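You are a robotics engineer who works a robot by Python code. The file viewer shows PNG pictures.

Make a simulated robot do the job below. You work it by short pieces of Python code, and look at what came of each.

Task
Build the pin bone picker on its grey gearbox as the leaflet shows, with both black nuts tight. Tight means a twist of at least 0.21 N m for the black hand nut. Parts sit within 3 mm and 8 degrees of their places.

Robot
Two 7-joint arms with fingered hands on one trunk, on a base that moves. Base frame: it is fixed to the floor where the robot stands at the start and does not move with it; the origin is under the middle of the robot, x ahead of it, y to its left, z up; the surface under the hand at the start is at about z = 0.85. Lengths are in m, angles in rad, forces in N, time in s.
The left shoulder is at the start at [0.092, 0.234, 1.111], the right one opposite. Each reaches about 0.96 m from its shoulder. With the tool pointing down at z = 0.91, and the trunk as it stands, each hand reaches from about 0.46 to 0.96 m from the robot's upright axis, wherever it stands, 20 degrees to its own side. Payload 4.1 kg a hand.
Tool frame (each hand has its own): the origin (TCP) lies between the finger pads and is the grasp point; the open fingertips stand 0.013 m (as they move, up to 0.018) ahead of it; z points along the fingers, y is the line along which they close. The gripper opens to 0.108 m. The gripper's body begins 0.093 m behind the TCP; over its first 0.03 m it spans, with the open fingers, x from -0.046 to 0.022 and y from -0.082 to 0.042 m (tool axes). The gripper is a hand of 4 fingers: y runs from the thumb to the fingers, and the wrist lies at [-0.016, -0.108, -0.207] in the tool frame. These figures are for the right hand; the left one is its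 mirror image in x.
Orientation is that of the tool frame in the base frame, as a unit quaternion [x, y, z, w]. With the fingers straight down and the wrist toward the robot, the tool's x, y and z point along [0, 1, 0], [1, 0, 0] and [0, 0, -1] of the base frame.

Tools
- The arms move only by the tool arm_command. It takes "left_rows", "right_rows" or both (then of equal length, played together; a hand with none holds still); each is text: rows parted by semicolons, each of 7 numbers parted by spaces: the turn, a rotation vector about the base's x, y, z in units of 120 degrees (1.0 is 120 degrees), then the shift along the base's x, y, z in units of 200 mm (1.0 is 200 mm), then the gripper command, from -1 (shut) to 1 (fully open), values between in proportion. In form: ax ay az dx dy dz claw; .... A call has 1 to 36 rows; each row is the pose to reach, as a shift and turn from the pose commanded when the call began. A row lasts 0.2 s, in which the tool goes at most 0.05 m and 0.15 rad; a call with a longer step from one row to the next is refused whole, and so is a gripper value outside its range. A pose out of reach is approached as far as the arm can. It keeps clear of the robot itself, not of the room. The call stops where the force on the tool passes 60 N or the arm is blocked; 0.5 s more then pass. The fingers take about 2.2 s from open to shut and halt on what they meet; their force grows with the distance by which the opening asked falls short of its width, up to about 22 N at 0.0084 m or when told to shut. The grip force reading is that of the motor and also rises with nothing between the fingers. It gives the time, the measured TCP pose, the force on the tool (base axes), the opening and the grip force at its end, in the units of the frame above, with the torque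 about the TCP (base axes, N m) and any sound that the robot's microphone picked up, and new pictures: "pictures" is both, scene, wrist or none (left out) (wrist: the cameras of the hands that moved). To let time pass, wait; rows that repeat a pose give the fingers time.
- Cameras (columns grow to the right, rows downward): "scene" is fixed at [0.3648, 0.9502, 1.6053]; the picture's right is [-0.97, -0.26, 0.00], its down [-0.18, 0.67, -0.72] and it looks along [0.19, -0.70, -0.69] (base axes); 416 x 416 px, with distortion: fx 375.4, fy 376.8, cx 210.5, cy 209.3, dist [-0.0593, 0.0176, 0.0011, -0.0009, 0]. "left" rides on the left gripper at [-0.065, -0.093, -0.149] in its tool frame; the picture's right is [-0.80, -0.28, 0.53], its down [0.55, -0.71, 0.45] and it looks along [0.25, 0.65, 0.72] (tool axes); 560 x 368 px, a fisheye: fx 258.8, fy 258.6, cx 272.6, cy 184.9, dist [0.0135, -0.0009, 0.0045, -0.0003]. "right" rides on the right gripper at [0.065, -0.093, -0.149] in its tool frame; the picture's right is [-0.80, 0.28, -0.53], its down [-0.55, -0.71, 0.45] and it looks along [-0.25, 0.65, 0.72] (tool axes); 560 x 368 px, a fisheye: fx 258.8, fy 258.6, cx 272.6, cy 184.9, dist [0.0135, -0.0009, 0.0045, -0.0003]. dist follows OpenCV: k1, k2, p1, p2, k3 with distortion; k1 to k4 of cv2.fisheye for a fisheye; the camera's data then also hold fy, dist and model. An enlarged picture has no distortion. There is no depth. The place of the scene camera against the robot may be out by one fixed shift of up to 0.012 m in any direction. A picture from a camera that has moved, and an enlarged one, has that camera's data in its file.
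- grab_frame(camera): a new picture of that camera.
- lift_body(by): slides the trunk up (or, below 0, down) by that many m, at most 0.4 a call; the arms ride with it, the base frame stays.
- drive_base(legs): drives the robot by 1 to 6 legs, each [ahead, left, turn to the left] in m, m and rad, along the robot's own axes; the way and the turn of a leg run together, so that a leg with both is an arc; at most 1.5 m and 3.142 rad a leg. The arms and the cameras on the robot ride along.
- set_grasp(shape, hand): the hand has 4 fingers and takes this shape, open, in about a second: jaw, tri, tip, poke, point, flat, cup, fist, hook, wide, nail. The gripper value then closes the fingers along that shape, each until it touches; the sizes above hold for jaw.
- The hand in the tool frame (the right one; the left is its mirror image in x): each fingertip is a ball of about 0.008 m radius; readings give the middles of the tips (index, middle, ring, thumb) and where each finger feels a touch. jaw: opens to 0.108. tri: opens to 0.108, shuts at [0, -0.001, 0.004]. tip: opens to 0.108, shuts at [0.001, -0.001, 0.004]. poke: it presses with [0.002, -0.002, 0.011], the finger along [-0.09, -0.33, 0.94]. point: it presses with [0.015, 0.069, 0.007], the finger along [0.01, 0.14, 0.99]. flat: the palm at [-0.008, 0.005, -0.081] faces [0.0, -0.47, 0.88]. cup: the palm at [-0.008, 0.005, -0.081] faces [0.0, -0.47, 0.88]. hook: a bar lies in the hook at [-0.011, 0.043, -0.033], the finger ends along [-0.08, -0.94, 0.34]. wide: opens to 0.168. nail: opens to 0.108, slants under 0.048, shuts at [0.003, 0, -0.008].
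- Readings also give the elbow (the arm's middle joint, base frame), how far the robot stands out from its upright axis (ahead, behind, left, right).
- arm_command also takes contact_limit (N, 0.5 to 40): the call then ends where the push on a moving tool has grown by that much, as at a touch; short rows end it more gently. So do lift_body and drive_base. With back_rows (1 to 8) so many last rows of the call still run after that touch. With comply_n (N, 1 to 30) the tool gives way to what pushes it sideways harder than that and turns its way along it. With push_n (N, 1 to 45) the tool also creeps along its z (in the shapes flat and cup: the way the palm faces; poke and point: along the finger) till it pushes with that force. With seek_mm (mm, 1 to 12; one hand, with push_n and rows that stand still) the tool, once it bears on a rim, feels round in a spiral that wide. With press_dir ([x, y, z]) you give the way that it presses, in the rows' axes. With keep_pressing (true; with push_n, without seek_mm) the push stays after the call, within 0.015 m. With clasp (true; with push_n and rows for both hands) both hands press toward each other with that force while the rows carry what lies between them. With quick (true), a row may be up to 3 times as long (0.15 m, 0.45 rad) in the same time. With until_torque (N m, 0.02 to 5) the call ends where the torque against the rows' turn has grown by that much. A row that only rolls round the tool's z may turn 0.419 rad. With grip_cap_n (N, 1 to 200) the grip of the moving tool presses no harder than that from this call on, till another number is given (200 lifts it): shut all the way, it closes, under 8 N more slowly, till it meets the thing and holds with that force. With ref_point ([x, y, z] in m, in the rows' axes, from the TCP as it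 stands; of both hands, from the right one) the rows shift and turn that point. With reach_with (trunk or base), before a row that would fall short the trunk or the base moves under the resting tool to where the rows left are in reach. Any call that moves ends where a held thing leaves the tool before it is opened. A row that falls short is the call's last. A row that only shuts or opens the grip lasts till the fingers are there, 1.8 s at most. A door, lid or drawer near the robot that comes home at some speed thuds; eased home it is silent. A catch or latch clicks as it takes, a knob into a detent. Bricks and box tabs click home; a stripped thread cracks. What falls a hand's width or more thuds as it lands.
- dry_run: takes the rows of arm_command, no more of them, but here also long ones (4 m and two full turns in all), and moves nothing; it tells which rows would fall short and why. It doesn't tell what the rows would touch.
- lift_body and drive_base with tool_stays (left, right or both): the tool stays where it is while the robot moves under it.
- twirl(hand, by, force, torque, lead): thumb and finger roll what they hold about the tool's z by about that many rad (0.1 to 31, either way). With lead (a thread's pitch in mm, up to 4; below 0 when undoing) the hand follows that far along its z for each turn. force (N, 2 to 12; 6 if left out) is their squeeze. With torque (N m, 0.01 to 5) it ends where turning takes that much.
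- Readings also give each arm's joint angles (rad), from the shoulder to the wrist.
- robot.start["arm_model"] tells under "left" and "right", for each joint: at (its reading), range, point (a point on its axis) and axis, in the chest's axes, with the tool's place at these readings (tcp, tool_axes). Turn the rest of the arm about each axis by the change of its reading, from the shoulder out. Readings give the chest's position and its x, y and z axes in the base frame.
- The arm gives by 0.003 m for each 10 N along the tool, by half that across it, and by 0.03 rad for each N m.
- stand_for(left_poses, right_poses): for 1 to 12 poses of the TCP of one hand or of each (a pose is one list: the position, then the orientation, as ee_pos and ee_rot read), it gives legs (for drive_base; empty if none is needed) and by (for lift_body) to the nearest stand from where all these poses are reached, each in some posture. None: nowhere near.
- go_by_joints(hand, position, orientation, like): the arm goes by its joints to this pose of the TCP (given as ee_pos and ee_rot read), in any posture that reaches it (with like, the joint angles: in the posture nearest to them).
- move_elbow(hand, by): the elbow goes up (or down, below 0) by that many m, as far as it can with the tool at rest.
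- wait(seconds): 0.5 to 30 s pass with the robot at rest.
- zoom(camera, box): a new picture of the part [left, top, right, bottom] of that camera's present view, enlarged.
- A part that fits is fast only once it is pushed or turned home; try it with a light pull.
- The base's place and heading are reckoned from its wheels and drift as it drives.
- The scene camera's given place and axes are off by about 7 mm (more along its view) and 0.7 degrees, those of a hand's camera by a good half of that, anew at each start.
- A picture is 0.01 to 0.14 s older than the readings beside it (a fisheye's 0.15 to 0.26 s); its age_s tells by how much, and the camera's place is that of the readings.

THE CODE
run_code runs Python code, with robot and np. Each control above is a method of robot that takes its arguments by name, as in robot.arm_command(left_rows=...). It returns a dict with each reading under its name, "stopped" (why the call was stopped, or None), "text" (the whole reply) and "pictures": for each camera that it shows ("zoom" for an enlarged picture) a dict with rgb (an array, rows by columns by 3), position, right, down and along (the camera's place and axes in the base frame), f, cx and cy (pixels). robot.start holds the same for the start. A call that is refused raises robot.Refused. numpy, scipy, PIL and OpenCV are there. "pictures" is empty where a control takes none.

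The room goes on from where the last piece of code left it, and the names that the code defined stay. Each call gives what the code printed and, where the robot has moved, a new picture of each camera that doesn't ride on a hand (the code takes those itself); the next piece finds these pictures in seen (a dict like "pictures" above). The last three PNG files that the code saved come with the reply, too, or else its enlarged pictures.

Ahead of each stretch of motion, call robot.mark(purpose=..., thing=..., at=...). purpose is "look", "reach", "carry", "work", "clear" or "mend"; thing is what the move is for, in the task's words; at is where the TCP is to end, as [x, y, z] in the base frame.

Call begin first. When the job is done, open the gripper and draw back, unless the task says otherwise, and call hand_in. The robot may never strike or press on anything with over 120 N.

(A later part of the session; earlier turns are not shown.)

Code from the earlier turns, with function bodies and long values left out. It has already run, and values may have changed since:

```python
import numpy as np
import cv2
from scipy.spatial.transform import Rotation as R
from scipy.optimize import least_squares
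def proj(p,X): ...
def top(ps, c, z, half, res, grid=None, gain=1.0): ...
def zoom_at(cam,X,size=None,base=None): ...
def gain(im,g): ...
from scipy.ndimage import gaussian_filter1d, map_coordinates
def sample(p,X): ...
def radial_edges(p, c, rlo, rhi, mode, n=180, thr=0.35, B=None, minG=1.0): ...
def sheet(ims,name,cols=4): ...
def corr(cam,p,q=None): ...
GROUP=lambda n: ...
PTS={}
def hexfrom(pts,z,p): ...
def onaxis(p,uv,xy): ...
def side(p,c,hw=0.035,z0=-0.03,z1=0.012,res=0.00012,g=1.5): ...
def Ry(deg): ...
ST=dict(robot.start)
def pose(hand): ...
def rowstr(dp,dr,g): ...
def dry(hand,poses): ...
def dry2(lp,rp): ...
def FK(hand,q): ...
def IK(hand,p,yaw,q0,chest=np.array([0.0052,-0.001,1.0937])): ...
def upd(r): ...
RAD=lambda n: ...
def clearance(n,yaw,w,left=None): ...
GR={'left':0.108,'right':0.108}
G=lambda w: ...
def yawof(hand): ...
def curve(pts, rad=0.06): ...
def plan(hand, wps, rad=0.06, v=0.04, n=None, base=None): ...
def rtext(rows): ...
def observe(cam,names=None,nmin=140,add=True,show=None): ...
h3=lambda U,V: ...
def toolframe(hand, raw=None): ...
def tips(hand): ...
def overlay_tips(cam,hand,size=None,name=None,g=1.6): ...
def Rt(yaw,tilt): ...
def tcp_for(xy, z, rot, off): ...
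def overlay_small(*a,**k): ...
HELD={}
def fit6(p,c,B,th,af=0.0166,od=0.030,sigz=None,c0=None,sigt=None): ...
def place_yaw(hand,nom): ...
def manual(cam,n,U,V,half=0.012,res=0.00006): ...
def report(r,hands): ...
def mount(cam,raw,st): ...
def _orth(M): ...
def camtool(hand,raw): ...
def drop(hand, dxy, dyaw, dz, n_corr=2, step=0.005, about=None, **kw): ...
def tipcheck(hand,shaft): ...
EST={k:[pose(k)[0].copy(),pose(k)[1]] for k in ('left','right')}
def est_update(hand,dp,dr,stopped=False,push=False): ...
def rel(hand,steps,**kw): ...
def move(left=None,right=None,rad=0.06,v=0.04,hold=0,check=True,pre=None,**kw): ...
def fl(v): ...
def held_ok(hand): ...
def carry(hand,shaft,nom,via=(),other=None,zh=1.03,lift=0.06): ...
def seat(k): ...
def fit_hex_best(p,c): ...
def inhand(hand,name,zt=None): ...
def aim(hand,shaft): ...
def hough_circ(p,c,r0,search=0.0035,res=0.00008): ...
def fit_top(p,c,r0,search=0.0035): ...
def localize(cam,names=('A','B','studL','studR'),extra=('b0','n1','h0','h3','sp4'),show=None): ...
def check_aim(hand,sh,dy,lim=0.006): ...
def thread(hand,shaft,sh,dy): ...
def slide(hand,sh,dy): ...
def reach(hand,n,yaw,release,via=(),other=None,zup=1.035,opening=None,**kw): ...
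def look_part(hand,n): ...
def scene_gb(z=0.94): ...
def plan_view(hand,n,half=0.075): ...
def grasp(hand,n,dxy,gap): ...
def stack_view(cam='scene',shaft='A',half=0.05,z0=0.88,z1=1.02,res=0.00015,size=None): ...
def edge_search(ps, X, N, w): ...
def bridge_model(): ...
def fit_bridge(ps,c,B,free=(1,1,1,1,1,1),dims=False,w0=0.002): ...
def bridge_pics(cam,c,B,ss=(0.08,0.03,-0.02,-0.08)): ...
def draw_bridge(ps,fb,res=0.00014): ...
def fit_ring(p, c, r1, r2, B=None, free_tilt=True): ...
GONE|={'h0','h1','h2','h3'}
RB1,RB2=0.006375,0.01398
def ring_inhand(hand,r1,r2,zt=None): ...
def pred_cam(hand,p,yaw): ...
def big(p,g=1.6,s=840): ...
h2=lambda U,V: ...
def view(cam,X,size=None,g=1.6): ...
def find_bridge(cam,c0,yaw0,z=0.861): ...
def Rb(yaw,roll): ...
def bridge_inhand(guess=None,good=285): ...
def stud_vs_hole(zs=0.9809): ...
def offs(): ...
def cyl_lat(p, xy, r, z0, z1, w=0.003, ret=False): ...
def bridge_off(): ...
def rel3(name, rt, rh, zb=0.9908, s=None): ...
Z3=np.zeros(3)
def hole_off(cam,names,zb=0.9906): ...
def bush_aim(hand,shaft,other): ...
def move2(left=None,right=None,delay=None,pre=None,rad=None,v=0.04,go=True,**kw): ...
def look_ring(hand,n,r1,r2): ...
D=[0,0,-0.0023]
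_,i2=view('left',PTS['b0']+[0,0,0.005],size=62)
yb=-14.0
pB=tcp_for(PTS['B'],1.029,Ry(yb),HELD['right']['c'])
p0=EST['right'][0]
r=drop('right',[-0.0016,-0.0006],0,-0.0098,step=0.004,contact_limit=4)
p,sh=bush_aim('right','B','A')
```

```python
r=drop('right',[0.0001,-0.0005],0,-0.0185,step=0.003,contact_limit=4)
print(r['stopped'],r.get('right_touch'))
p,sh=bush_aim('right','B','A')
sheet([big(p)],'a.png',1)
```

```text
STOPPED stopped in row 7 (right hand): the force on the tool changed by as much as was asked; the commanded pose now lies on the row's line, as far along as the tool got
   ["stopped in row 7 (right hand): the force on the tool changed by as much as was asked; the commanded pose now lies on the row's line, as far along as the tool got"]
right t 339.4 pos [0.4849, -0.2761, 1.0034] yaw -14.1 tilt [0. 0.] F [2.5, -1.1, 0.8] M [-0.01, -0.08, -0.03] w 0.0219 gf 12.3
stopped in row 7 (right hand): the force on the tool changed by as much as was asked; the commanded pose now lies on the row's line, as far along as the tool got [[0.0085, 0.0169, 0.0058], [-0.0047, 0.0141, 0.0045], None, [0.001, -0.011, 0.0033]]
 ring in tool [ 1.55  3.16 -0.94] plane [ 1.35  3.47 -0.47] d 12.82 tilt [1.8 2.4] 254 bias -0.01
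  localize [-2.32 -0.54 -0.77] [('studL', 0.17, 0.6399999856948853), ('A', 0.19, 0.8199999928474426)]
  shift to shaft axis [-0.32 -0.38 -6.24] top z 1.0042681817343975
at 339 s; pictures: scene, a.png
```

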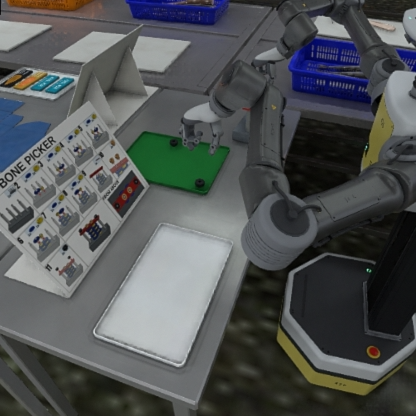

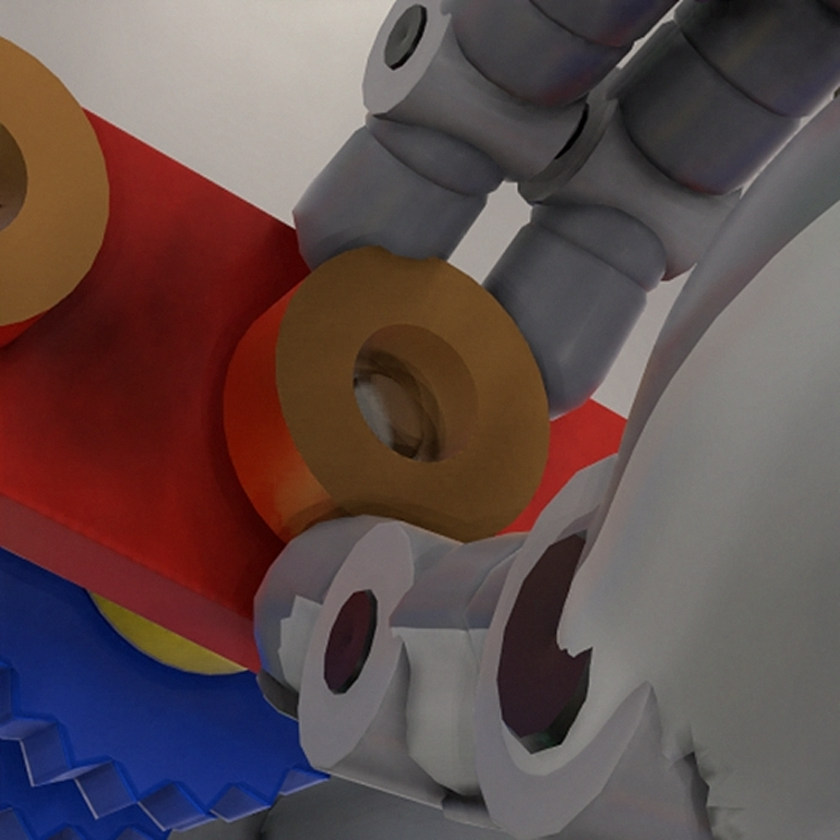

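```python
robot.mark(purpose='clear',thing='brown bush',at=[0.486,-0.275,1.05])
ST.pop('right_touch',None)
r=rel('right',[(Z3,None,0.033)])
def bush_check(cam,names=('A','B')):
    ims=[]
    for n in names:
        c=np.r_[PTS[n][:2],1.0018]; p,im=view(cam,c,size=94)
        f1=fit_top(p,c,RB1,search=0.004); fr=fit_ring(p,f1['c'],RB1,RB2); ft=fit_top(p,PTS[n]+(f1['c']-c),0.00445,search=0.002)
        print(n,'ring',fr['c'],'tilt',fr['tilt'].round(1),fr['n'],'plane off',((f1['c']-c)*1e3).round(2),'d %.2f'%(f1['d']*1e3),'shaft top off',((ft['c']-PTS[n])*1e3).round(2) if ft else None); ims.append(im)
    return ims
ims=bush_check('right')
def nut_fit(cam,c,base=None,size=None):
    base=base or corr(cam,robot.grab_frame(camera=cam)['pictures'][cam]); p=corr(cam,zoom_at(cam,c,base=base,size=size))
    f1=fit_top(p,c,0.00435,search=0.005); P=radial_edges(p,f1['c'],0.0120,0.0162,'max',n=360,minG=0.15)
    a=np.arctan2(P[:,1],P[:,0]); rr=np.hypot(*P.T)*1e3
    best=None
    for ph in np.radians(np.arange(0,45,9)):
        s=least_squares(lambda q:q[0]+q[1]*np.cos(8*(a-q[2]))+q[3]*np.cos(a)+q[4]*np.sin(a)-rr,[14.2,0.7,ph,0,0],loss='cauchy',f_scale=0.2)
        if s.x[1]>0 and (best is None or s.cost<best.cost): best=s
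    q=best.x; print(' nut',f1['c'],'bore %.2f'%(f1['d']*1e3),'R %.2f amp %.2f lobe at %.1f'%(q[0],q[1],np.degrees(q[2])%45),'ecc',q[3:].round(2),int((np.abs(best.fun)<0.3).sum()))
    im=top(p,f1['c'][:2],c[2],0.022,0.0001,None,2.5).copy()
    for x,y in P[::3]: cv2.circle(im,(int(220-y/0.0001),int(220-x/0.0001)),1,(255,0,0),-1)
    return dict(c=f1['c'],d=f1['d'],R=q[0],amp=q[1],lobe=np.degrees(q[2])%45,p=p,im=im,uv=f1['uv'])
N1=nut_fit('right',np.array([0.749,-0.080,0.8722]),size=62); N1l=nut_fit('left',np.array([0.749,-0.080,0.8722]),size=62); N0=nut_fit('left',PTS['n0'],size=62)
sheet(ims,'a.png',2); sheet([N1['im'],N1l['im'],N0['im']],'b.png',3)
```

```text
right t 340.9 pos [0.4845, -0.2738, 1.0035] yaw -14.1 tilt [-0.09 -0.07] F [0.3, -1.0, -0.6] M [-0.01, -0.02, 0.01] w 0.0338 gf 0.1
A ring [ 0.4959 -0.2307  0.9989] tilt [ 0.  -0.1] 298 plane off [-2.83  0.18  0.  ] d 12.51 shaft top off [-2.12 -0.28  0.  ]
B ring [ 0.4879 -0.2752  0.9986] tilt [-0.1  0. ] 282 plane off [-2.82  0.87  0.  ] d 12.52 shaft top off [-2.16  0.3   0.  ]
 nut [ 0.7457 -0.0818  0.8722] bore 8.65 R 14.40 amp 0.53 lobe at 31.4 ecc [-1.12 -0.54] 278
 nut [ 0.7469 -0.0797  0.8722] bore 8.62 R 14.34 amp 0.55 lobe at 29.3 ecc [-0.91  0.7 ] 290
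 nut [0.6022 0.1076 0.8722] bore 8.70 R 14.38 amp 0.65 lobe at 21.8 ecc [-0.44  0.08] 355
at 341 s; pictures: scene, a.png, b.png
```

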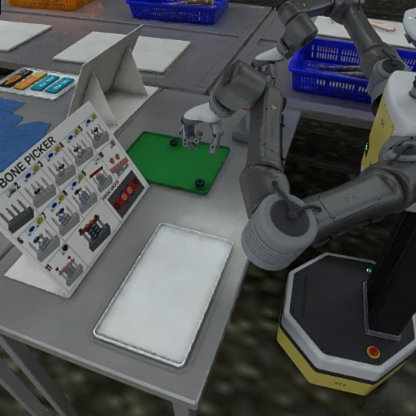

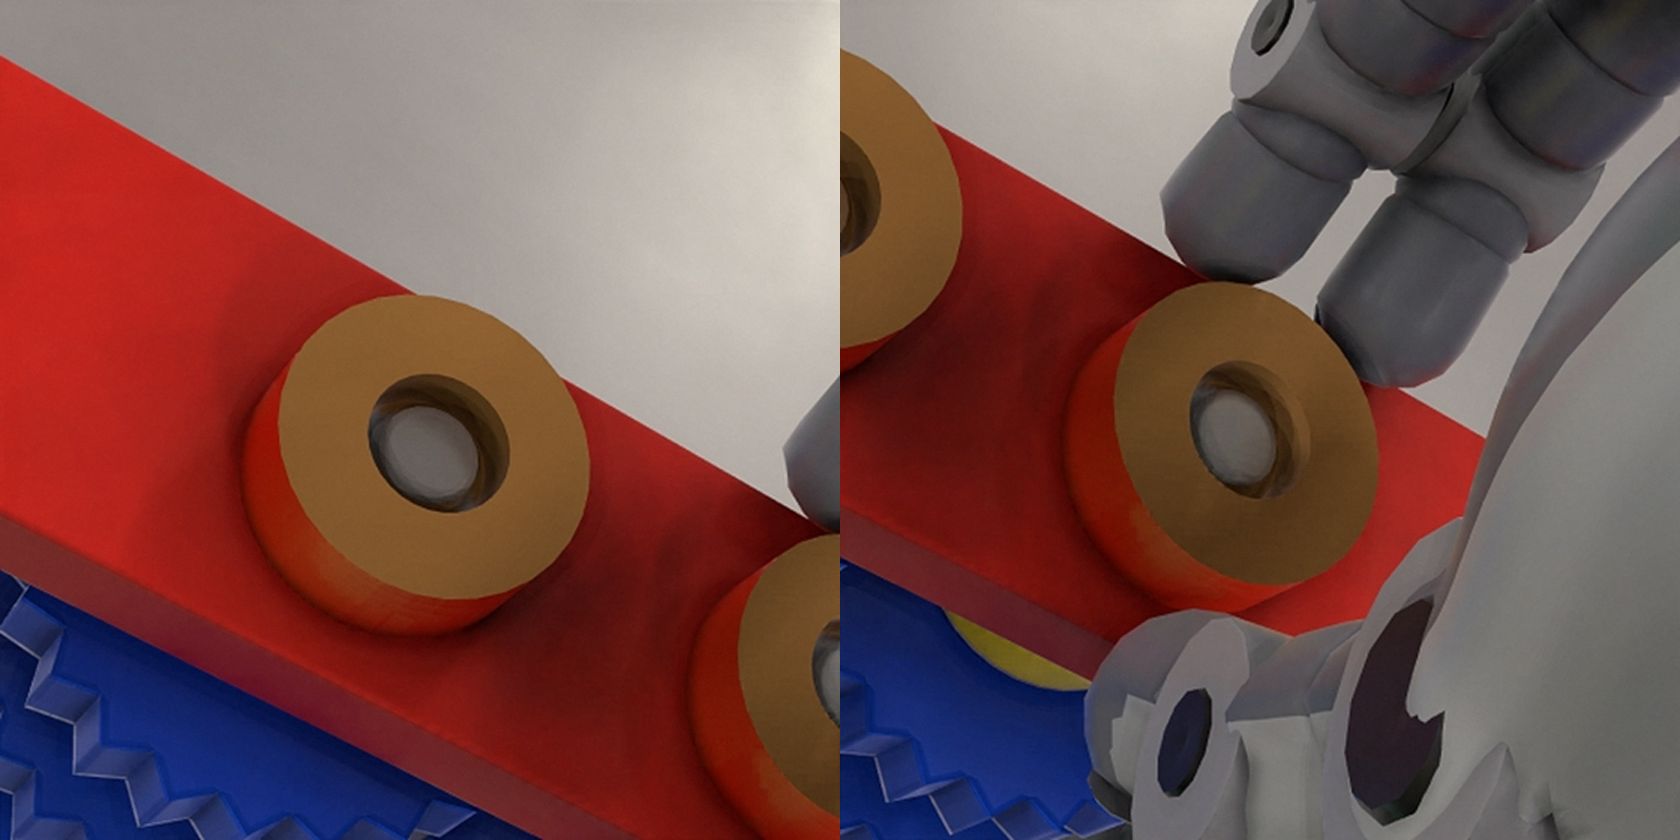

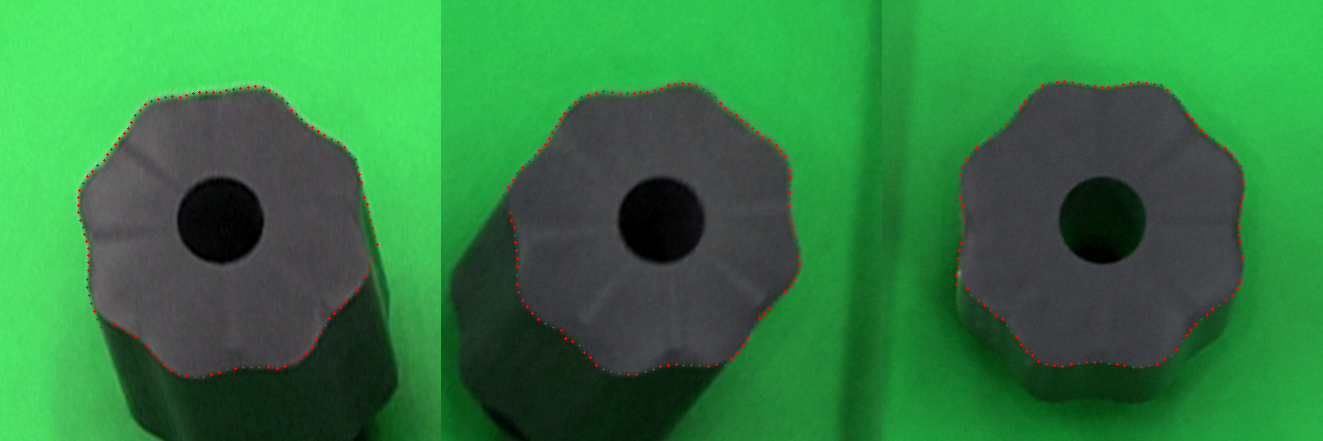

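```python
PTS['n1']=np.array([0.7472,-0.0805,0.8722]); PTS['n0']=np.array([0.6027,0.1075,0.8722])
yn=-37.5; p0=EST['right'][0]; pn=np.r_[PTS['n1'][:2],0.93]
robot.mark(purpose='reach',thing='black hand nut',at=fl(np.r_[pn[:2],0.870]))
r=move2(right=[(np.r_[p0[:2],1.05],-14,None),(np.r_[pn[:2]+[-0.03,-0.02],1.02],yn,0.07),(pn,yn,0.09)],rad={'right':[0.022,0.06]})
r=upd(robot.set_grasp(shape='tip',hand='right')); GR['right']=0.108; report(r,['right']); print(r['right_fingertips'])
N1=nut_fit('right',PTS['n1'])
raw=robot.grab_frame(camera='right')['pictures']['right']; p0,M=camtool('right',raw); print(M.T@(N1['c']-p0)*1e3)
sheet([cv2.resize(gain(raw['rgb'],1.5),None,fx=2,fy=2),N1['im']],'a.png',2)
```

```text
right t 344.1 pos [0.7477, -0.0787, 0.9272] yaw -37.5 tilt [-0.   -0.26] F [0.2, -0.3, -0.5] M [-0.02, -0.01, 0.0] w 0.0907 gf 0.1
   err mm [ 0.5  1.8 -2.8] rows 13
right t 344.9 pos [0.7482, -0.079, 0.9273] yaw -37.5 tilt [-0.   -0.26] F [-0.5, 0.7, 0.2] M [0.01, 0.04, -0.02] w 0.1048 gf 0.0
[[0.0016, 0.0602, 0.0032], [-0.01, -0.0041, -0.0482], [-0.0268, -0.0067, -0.0598], [-0.0068, -0.0605, 0.0024]]
 nut [ 0.748  -0.0813  0.8722] bore 8.75 R 14.39 amp 0.65 lobe at 29.2 ecc [-0.16  0.56] 353
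[-1.4059  0.7217 56.9942]
at 345 s; pictures: scene
```

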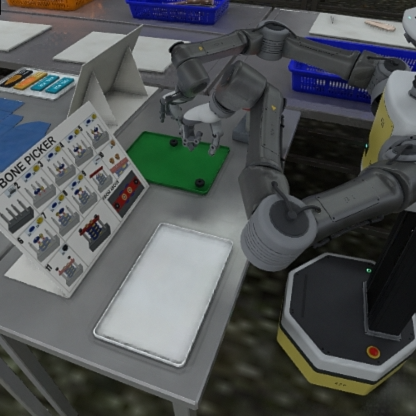

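```python
def look_nut(hand,c):
    raw=robot.grab_frame(camera=hand)['pictures'][hand]; p0,M=camtool(hand,raw); N=nut_fit(hand,c,base=corr(hand,raw))
    N['ct']=M.T@(N['c']-p0); N['M']=M; N['p0']=p0; print('  nut in tool',(N['ct']*1e3).round(2),'picture TCP',p0,'valley vs yaw %.1f'%((N['lobe']+22.5-np.degrees(np.arctan2(M[1,1],M[0,1]))+22.5)%45-22.5))
    return N
d=M@np.array([-0.001,0.0003,0])
st=[([d[0]*min(1,k/3),d[1]*min(1,k/3),-0.042*s],None,0.108-(0.108-0.040)*min(1,k/7)) for k,s in zip(range(1,8),[0.08,0.22,0.4,0.6,0.78,0.92,1])]
r=rel('right',st); print(r['right_fingertips'])
N=look_nut('right',PTS['n1'])
_,i2=view('left',PTS['n1']+[0,0,0.005],size=62)
sheet([big(N['p'],2.2),i2],'a.png',2)
```

```text
right t 346.9 pos [0.7477, -0.0806, 0.8878] yaw -37.5 tilt [-0.   -0.26] F [0.1, 0.9, 0.6] M [-0.03, -0.03, 0.02] w 0.0426 gf 0.1
[[0.0008, 0.0217, 0.0028], [-0.0093, -0.0036, -0.0521], [-0.0268, -0.0075, -0.0601], [-0.0018, -0.0294, 0.0017]]
 nut [ 0.748  -0.079   0.8722] bore 8.72 R 14.31 amp 0.64 lobe at 29.2 ecc [-0.22  0.68] 348
  nut in tool [ 1.39  0.29 16.54] picture TCP [ 0.747  -0.0798  0.8887] valley vs yaw -0.9
at 347 s; pictures: scene, a.png
```

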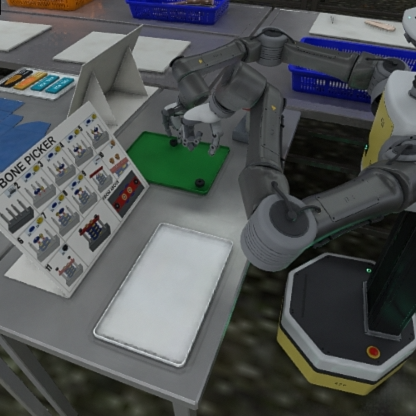

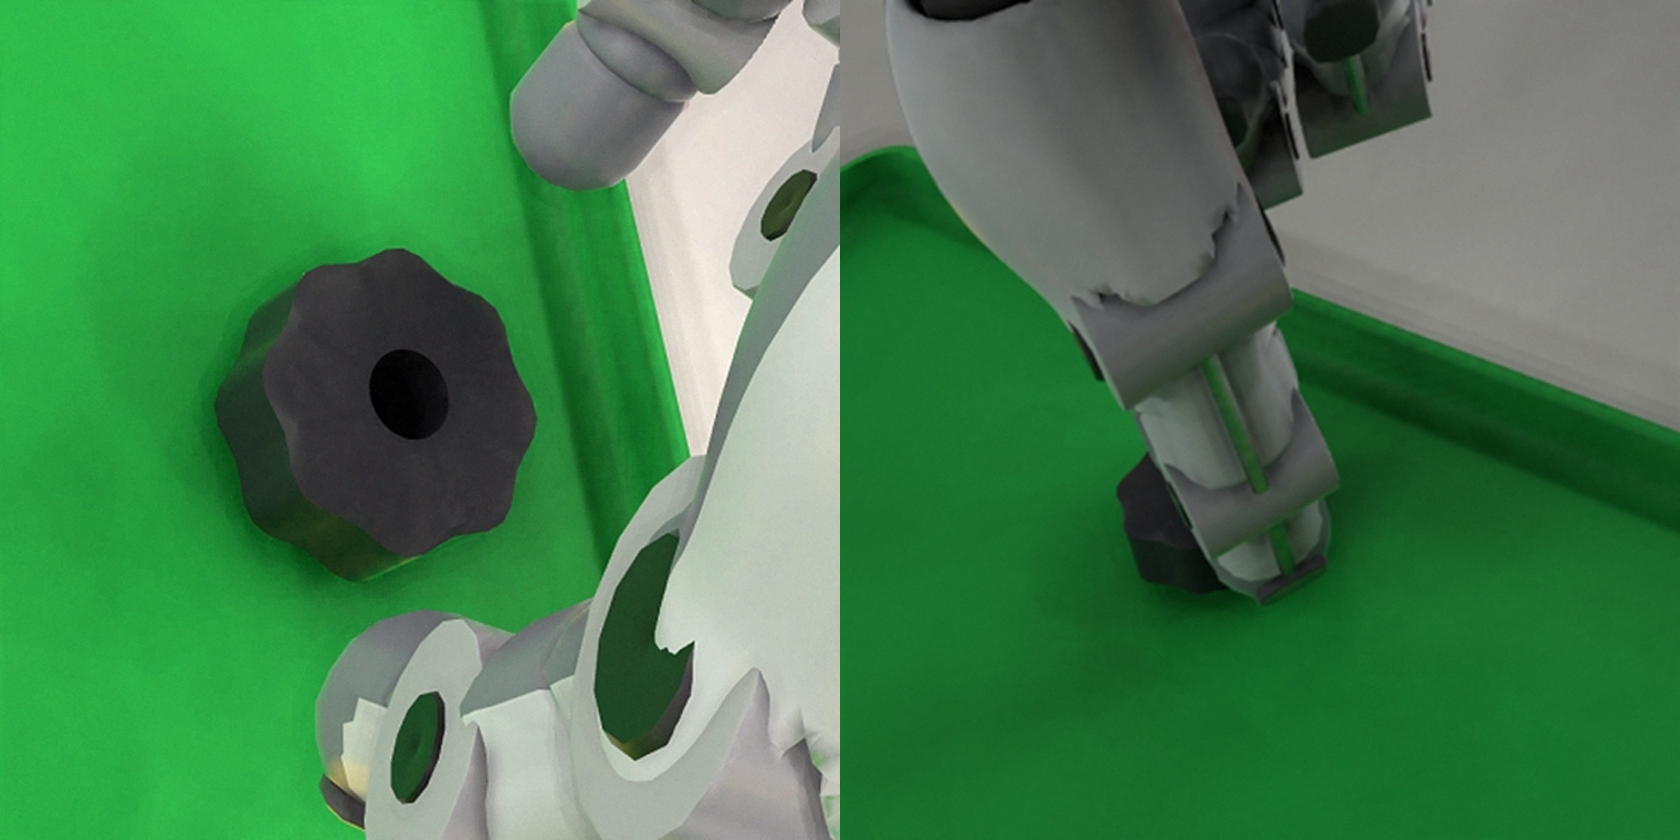

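```python
g=robot.grab_frame(camera='right'); print(g['text']); raw=g['pictures']['right']; p0,M=camtool('right',raw)
p,im=view('right',p0,size=110,g=2.0); im=im.copy(); s=840/p['rgb'].shape[0]
def ball(p,im,X,r=0.008,col=(0,255,255)):
    s=im.shape[0]/p['rgb'].shape[0]; d=X-p['position']; d/=np.linalg.norm(d); a=np.cross(d,[0,0,1.]); a/=np.linalg.norm(a); b=np.cross(d,a)
    for t in np.radians(np.arange(0,360,10)):
        u,v=proj(p,X+r*(a*np.cos(t)+b*np.sin(t))); cv2.circle(im,(int((u+.5)*s),int((v+.5)*s)),1,col,-1)
for t in (ST['right_fingertips'][0],ST['right_fingertips'][3]): ball(p,im,p0+M@np.array(t))
ball(p,im,p0+M@np.array([0.0008,0.028,0.003]),col=(255,0,0))
sheet([im],'a.png',1)
```

```text
taken
at 347 s; pictures: a.png
```

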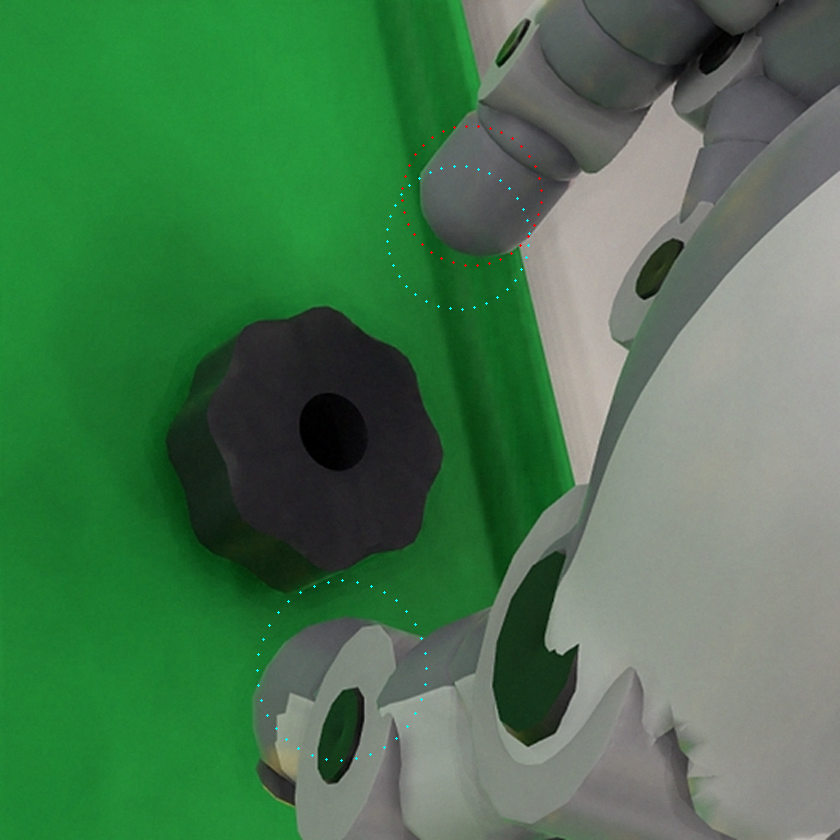

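```python
d=M@np.array([0.0009,0.0012,0])
r=drop('right',d[:2],0,-0.020,step=0.005,contact_limit=4); print(r['stopped'],r['right_fingertips'],r.get('right_touch'))
N=look_nut('right',PTS['n1'])
_,i2=view('left',PTS['n1']+[0,0,0.005],size=62)
sheet([big(N['p'],2.2),i2],'a.png',2)
```

```text
right t 348.1 pos [0.7492, -0.0797, 0.8686] yaw -37.5 tilt [-0.15 -0.2 ] F [0.2, -0.3, -0.9] M [-0.01, -0.01, 0.01] w 0.0394 gf 0.0
None [[-0.0002, 0.0277, 0.0032], [-0.0094, -0.0043, -0.051], [-0.0267, -0.0079, -0.06], [-0.0025, -0.0279, 0.0029]] None
 nut [ 0.7475 -0.079   0.8722] bore 8.74 R 14.36 amp 0.66 lobe at 29.3 ecc [-0.24  0.75] 296
  nut in tool [-1.2  -0.47 -2.61] picture TCP [ 0.7486 -0.0783  0.8696] valley vs yaw -0.7
at 348 s; pictures: scene, a.png
```

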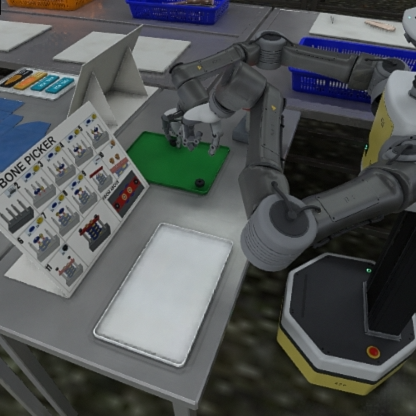

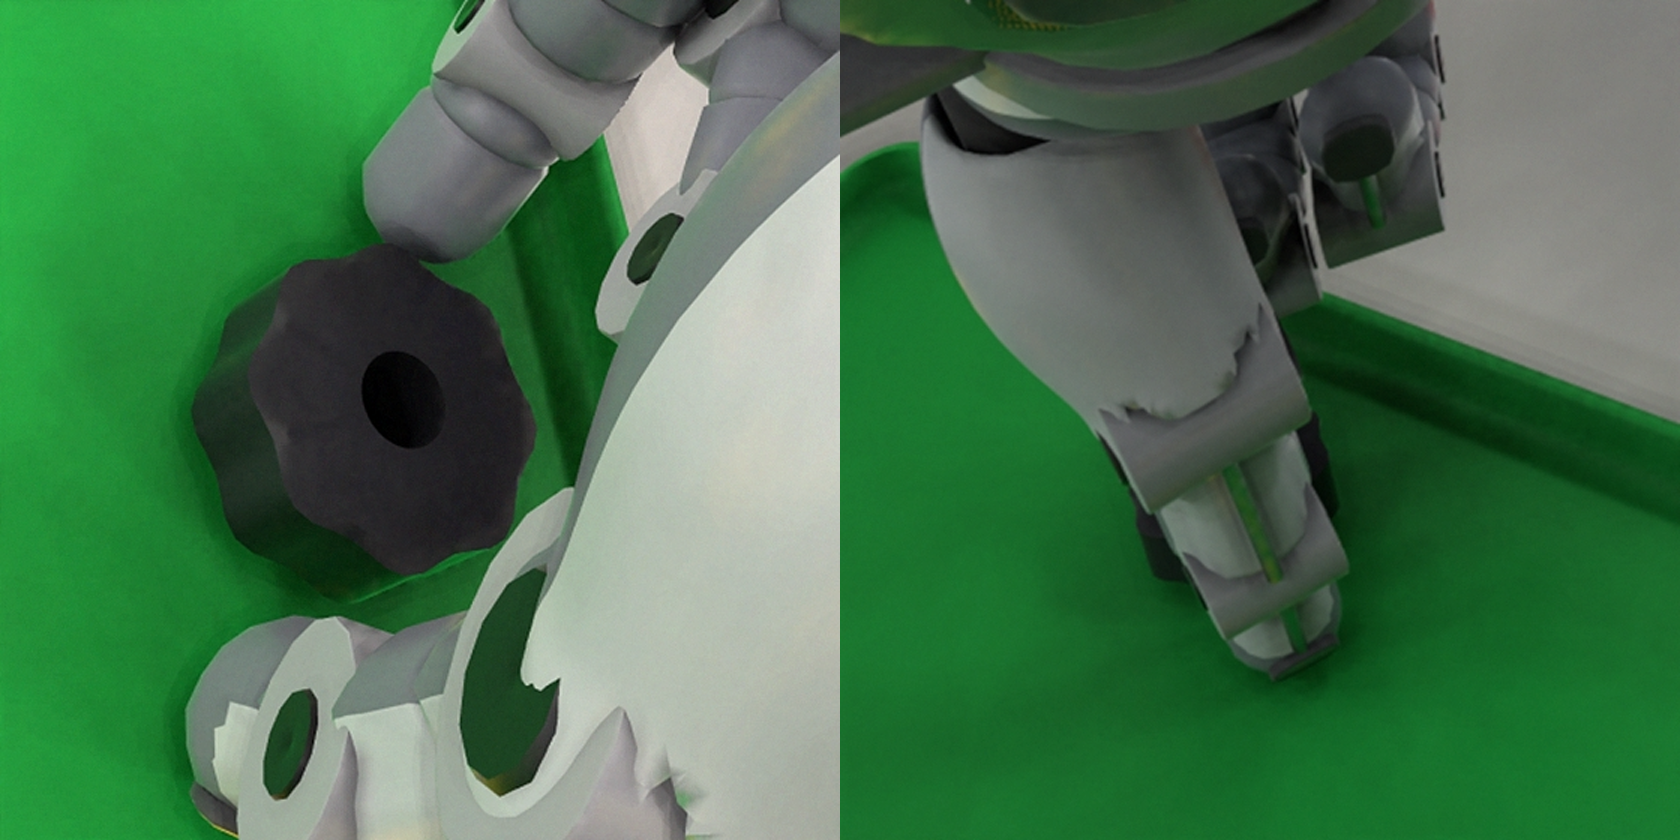

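```python
r=rel('right',[(Z3,None,0.032),(Z3,None,0.026),(Z3,None,0.021),(Z3,None,0.021)],grip_cap_n=200)
print(r['right_fingertips'],r.get('right_touch'))
def nut_model():
    a=np.linspace(0,2*np.pi,120,endpoint=False); return a
def nut_inhand(hand,guess=None):
    # bore and lobed rim on the slightly domed top, full pose
    raw=robot.grab_frame(camera=hand)['pictures'][hand]; p0,M=camtool(hand,raw); base=corr(hand,raw)
    c=p0+M@(guess if guess is not None else HELD[hand]['c']); N=nut_fit(hand,c,base=base); F=nut_pose(N['p'],N['c'],N['lobe'])
    HELD[hand]=dict(name='nut',c=M.T@(F['c']-p0),world=F['c'],B=F['B'],p0=p0,M=M,tilt=F['tilt'],n=F['n'],lobe=F['lobe'])
    print('  nut in tool',(HELD[hand]['c']*1e3).round(2),'plane',(M.T@(N['c']-p0)*1e3).round(2),'tilt',F['tilt'].round(1),F['n'],'lobe %.1f'%F['lobe'])
    return N,F
NUT=dict(rb=0.004365,R=0.01437,amp=0.00065,h=0.0010,hh=0.011)
def nut_pose(p,c,lobe,free_dims=False,fixed_tilt=False):
    c=np.array(c,float); B=R.from_euler('z',lobe,degrees=True).as_matrix(); D_=dict(NUT)
    a=np.linspace(0,2*np.pi,80,endpoint=False); b=np.linspace(0,2*np.pi,240,endpoint=False)
    for it,w in enumerate((0.0009,0.0006,0.0004)):
        rr=D_['R']+D_['amp']*np.cos(8*b); dr=-8*D_['amp']*np.sin(8*b)
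        er=np.stack([np.cos(b),np.sin(b),0*b],1); et=np.stack([-np.sin(b),np.cos(b),0*b],1); n2=er*rr[:,None]-et*dr[:,None]; n2/=np.linalg.norm(n2,axis=1)[:,None]
        n1=np.stack([np.cos(a),np.sin(a),0*a],1); X=np.vstack([D_['rb']*n1,er*rr[:,None]-[0,0,D_['h']]]); Nn=np.vstack([n1,n2]); K=np.r_[np.zeros(80),np.ones(240)]
        t=np.arange(-w,w+1e-9,0.00005); pts=(c+X@B.T)[:,None]+t[None,:,None]*(Nn@B.T)[:,None]; I,uv=sample(p,pts)
        Gd=np.linalg.norm(gaussian_filter1d(np.sqrt(np.maximum(I,0)+4),3,axis=1,order=1,mode='nearest'),axis=2); j=Gd.argmax(1); Hh,W,_=p['rgb'].shape
        ii=np.nonzero((j>1)&(j<len(t)-2)&(Gd.max(1)>0.02)&(uv.min((1,2))>2)&(uv[...,0].max(1)<W-3)&(uv[...,1].max(1)<Hh-3))[0]; D=pts[ii,j[ii]]-p['position']; C=p['position']
        def f(q):
            cc=c+q[:3]*1e-3; Bn=B@R.from_rotvec(q[3:6]*0.01).as_matrix(); zz=X[ii,2]-(q[7]*1e-3*K[ii] if free_dims else 0)
            P=(C+D*(((cc-C)@Bn[:,2]+zz)/(D@Bn[:,2]))[:,None]-cc)@Bn
            res=np.sum((P-X[ii])*Nn[ii],1)*1e3-q[6]*(1-K[ii])
            return np.r_[res,q[6]*0.2,q[3:5]*(1 if fixed_tilt else 0.001),q[7]*(0.001 if free_dims else 1)]
        s=least_squares(f,np.zeros(8),loss='cauchy',f_scale=0.15 if it==0 else 0.08); q=s.x
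        c=c+q[:3]*1e-3; B=B@R.from_rotvec(q[3:6]*0.01).as_matrix()
        if free_dims: D_['h']+=q[7]*1e-3
    return dict(c=c,B=B,n=int(np.sum(np.abs(s.fun)<0.12)),tilt=np.degrees(B[:2,2]),lobe=np.degrees(np.arctan2(B[1,0],B[0,0]))%45,h=D_['h'])
# calibrate the dome height on the pictures of the nut lying in the tray
for NN in (N,N1,N0,N1l):
    F=nut_pose(NN['p'],NN['c'],NN['lobe'],free_dims=True,fixed_tilt=True); F2=nut_pose(NN['p'],NN['c'],NN['lobe']); print(F['c'],round(F['h']*1e3,2),F['n'],'| free tilt',F2['tilt'].round(1),F2['c'],F2['n'])
Nn_,F=nut_inhand('right',N['ct'])
sheet([big(Nn_['p'],2.2)],'a.png',1)
```

```text
right t 350.8 pos [0.7484, -0.0813, 0.8687] yaw -37.5 tilt [-0.   -0.26] F [0.9, -0.9, 1.1] M [-0.03, 0.0, -0.03] w 0.0238 gf 7.9
[[0.0008, 0.018, 0.0031], [-0.0087, -0.0024, -0.0637], [-0.0279, -0.0037, -0.072], [-0.001, -0.0202, 0.0027]] [[0.0005, 0.0135, 0.0042], None, None, [-0.0013, -0.0148, 0.0029]]
[ 0.7474 -0.0785  0.8729] 1.03 303 | free tilt [-0.2 -0.1] [ 0.7474 -0.0785  0.8729] 303
[ 0.7478 -0.0806  0.8735] 1.05 323 | free tilt [0.1 0.1] [ 0.7478 -0.0806  0.8734] 323
[0.6016 0.1077 0.8736] 1.1 318 | free tilt [ 0.1 -0. ] [0.6016 0.1077 0.8736] 318
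[ 0.7463 -0.0792  0.8729] 1.12 312 | free tilt [ 0.1 -0.1] [ 0.7461 -0.0791  0.873 ] 311
 nut [ 0.7476 -0.0805  0.8724] bore 8.71 R 14.22 amp 0.65 lobe at 31.0 ecc [-0.16  0.81] 237
  nut in tool [-0.15 -0.91 -3.13] plane [-0.4  -0.57 -2.61] tilt [ 0.3 -0.3] 261 lobe 29.5
at 351 s; pictures: scene, a.png
```

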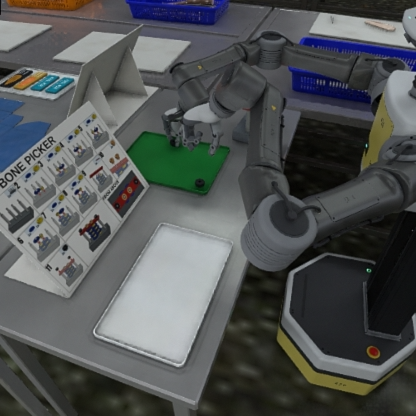

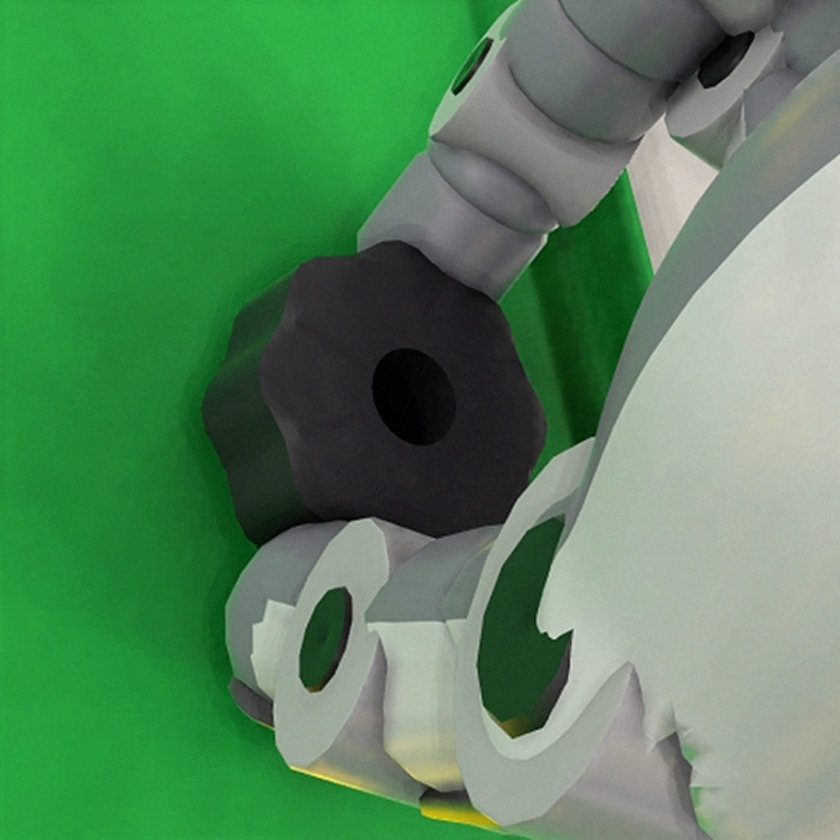

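```python
NUT['h']=0.00107; GONE.add('n1'); yn=-20.0
pS=tcp_for(PTS['studR'],1.028,Ry(yn),HELD['right']['c']); p0=EST['right'][0]
robot.mark(purpose='carry',thing='black hand nut',at=fl(np.r_[pS[:2],1.016]))
r=move2(right=[(np.r_[p0[:2],0.95],-37.5,None),(np.r_[0.62,-0.22,1.05],-28,None),(np.r_[pS[:2]+[0.008,0.004],1.05],yn,None),(pS,yn,None)],rad={'right':[0.05,0.08,0.02]})
def nut_aim(hand,stud,names):
    N,F=nut_inhand(hand); dt=localize(hand,names=names,extra=()); H=HELD[hand]
    bot=H['world']-0.018*H['B'][:,2]; sh=PTS[stud]+dt-bot; print('  shift of nut bottom to stud top',(sh*1e3).round(2),'top z %.4f'%(H['world'][2]-dt[2]))
    return N,sh
N,sh=nut_aim('right','studR',('studL','A','B','studR'))
print(r.get('right_touch'))
sheet([big(N['p'],2.2),view('right',PTS['B'],size=200)[1]],'a.png',2)
```

```text
right t 354.9 pos [0.478, -0.3307, 1.0255] yaw -20.1 tilt [0.09 0.07] F [-0.9, 0.3, 0.2] M [0.0, 0.01, -0.02] w 0.023 gf 7.1
   err mm [-1.8  0.2 -2.5] rows 14
 nut [ 0.4768 -0.3296  1.0276] bore 8.73 R 14.28 amp 0.65 lobe at 3.9 ecc [-0.46  0.63] 231
  nut in tool [-0.16 -1.59 -3.07] plane [-0.12 -1.65 -3.13] tilt [0.  0.3] 256 lobe 2.7
  localize [-0.86  0.99 -0.56] [('studL', 0.11, 0.6800000071525574), ('A', 0.06, 0.8799999952316284), ('B', 0.05, 0.8799999952316284)]
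  shift of nut bottom to stud top [ 1.17 -0.05 -7.25] top z 1.0281
[[0.001, 0.0139, 0.0043], None, None, [-0.0012, -0.0138, 0.0027]]
at 355 s; pictures: scene, a.png
```

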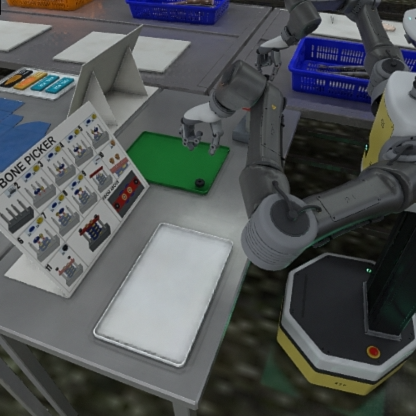

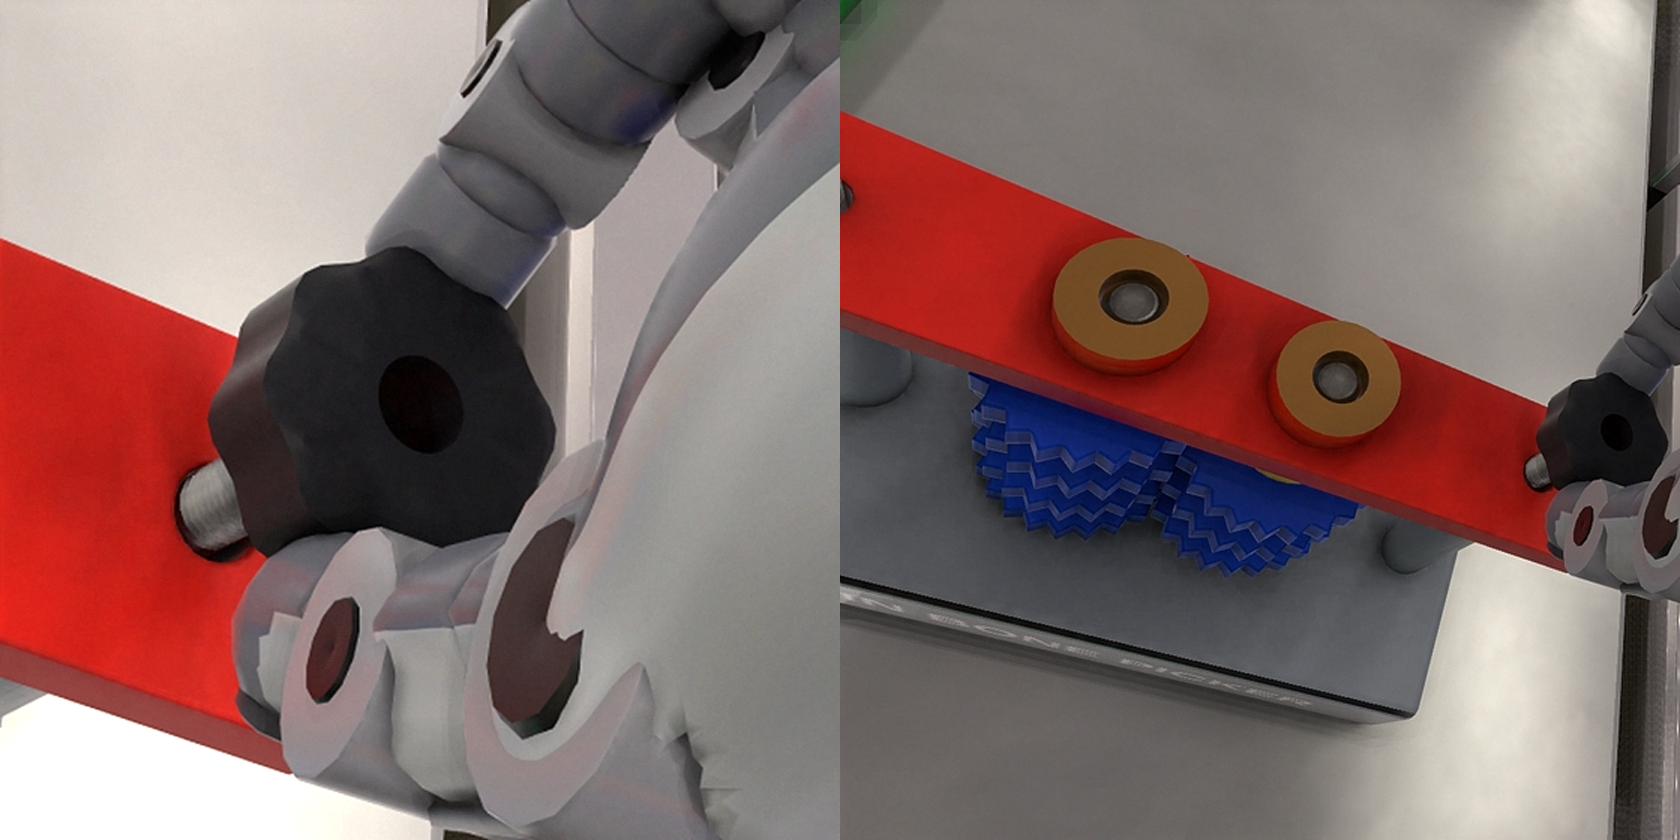

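```python
r=drop('right',[0.0007,0.0],0,-0.0052,step=0.003,contact_limit=3)
N,sh=nut_aim('right','studR',('studL','A','B'))
o,n_,im=cyl_lat(N['p'],PTS['studR'][:2],0.004,0.9915,0.994,w=0.0025); print(o,n_, 'nut lateral', 1e3*n_@(HELD['right']['world']-PTS['studR'])[:2])
sheet([big(N['p'],2.2),im],'a.png',2)
```

```text
right t 355.9 pos [0.4796, -0.3322, 1.0212] yaw -20.1 tilt [0.03 0.16] F [0.3, 0.6, -0.7] M [0.0, -0.03, 0.04] w 0.023 gf 9.1
 nut [ 0.4786 -0.3313  1.0245] bore 8.72 R 14.14 amp 0.65 lobe at 5.3 ecc [-0.31  0.75] 211
  nut in tool [ 0.03 -1.13 -3.09] plane [ 0.02 -1.15 -3.07] tilt [ 0.2 -0.1] 261 lobe 3.4
  localize [-0.95 -0.26 -0.62] [('studL', 0.2, 0.699999988079071), ('A', 0.07, 0.8899999856948853), ('B', 0.13, 0.8899999856948853)]
  shift of nut bottom to stud top [-0.62  0.24 -4.23] top z 1.0251
[-2.0977 -0.9523] [0.8253 0.5647] nut lateral -0.5047039293909262
at 356 s; pictures: scene, a.png
```

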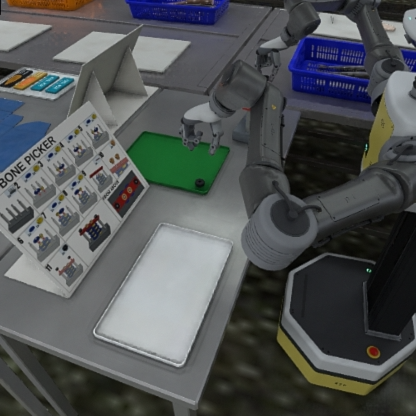

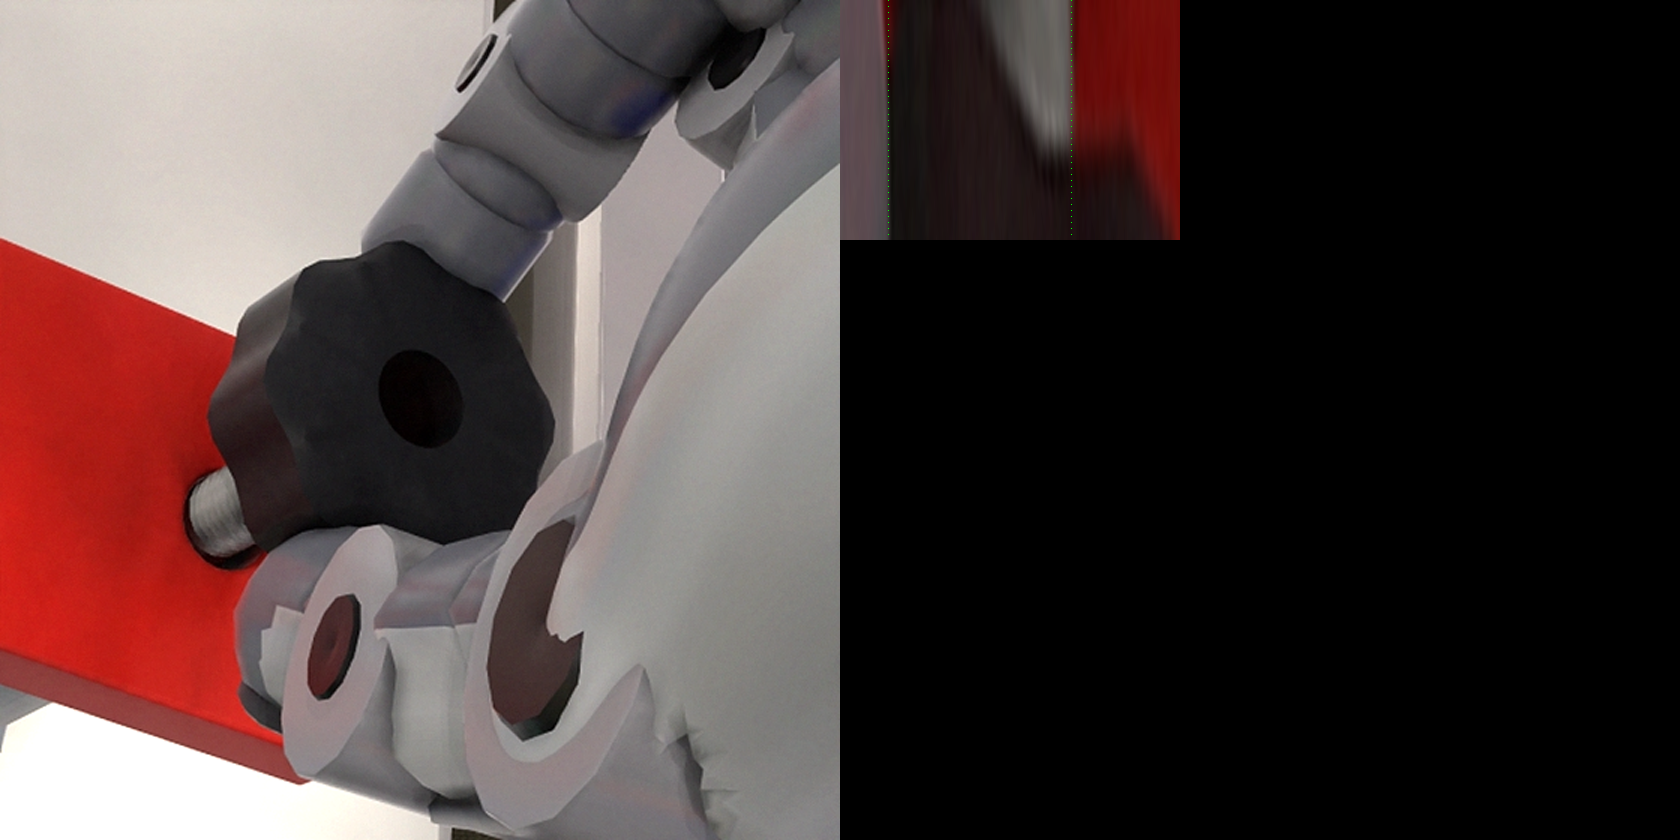

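```python
r=drop('right',[-0.0002,0.00005],0,-0.010,step=0.0015,contact_limit=3)
print(r.get('right_touch'))
N,sh=nut_aim('right','studR',('studL','A','B'))
sheet([big(N['p'],2.2)],'a.png',2)
```

```text
right t 357.9 pos [0.4789, -0.3313, 1.0101] yaw -20.1 tilt [0.03 0.16] F [-0.9, 1.6, -1.5] M [-0.02, -0.03, -0.01] w 0.0216 gf 6.8
[[0.0011, 0.0122, 0.0035], None, None, [-0.0009, -0.0143, 0.003]]
 nut [ 0.479  -0.3301  1.0141] bore 8.71 R 14.06 amp 0.66 lobe at 6.8 ecc [-0.27  0.83] 194
  nut in tool [ 0.15 -1.59 -2.91] plane [ 0.23 -1.71 -3.09] tilt [ 0.1 -0.2] 259 lobe 4.6
  localize [-0.12  0.21 -0.67] [('studL', 0.16, 0.7200000286102295), ('A', 0.07, 0.8999999761581421), ('B', 0.1, 0.8700000047683716)]
  shift of nut bottom to stud top [-0.28 -0.39  6.33] top z 1.0146
at 358 s; pictures: scene, a.png
```

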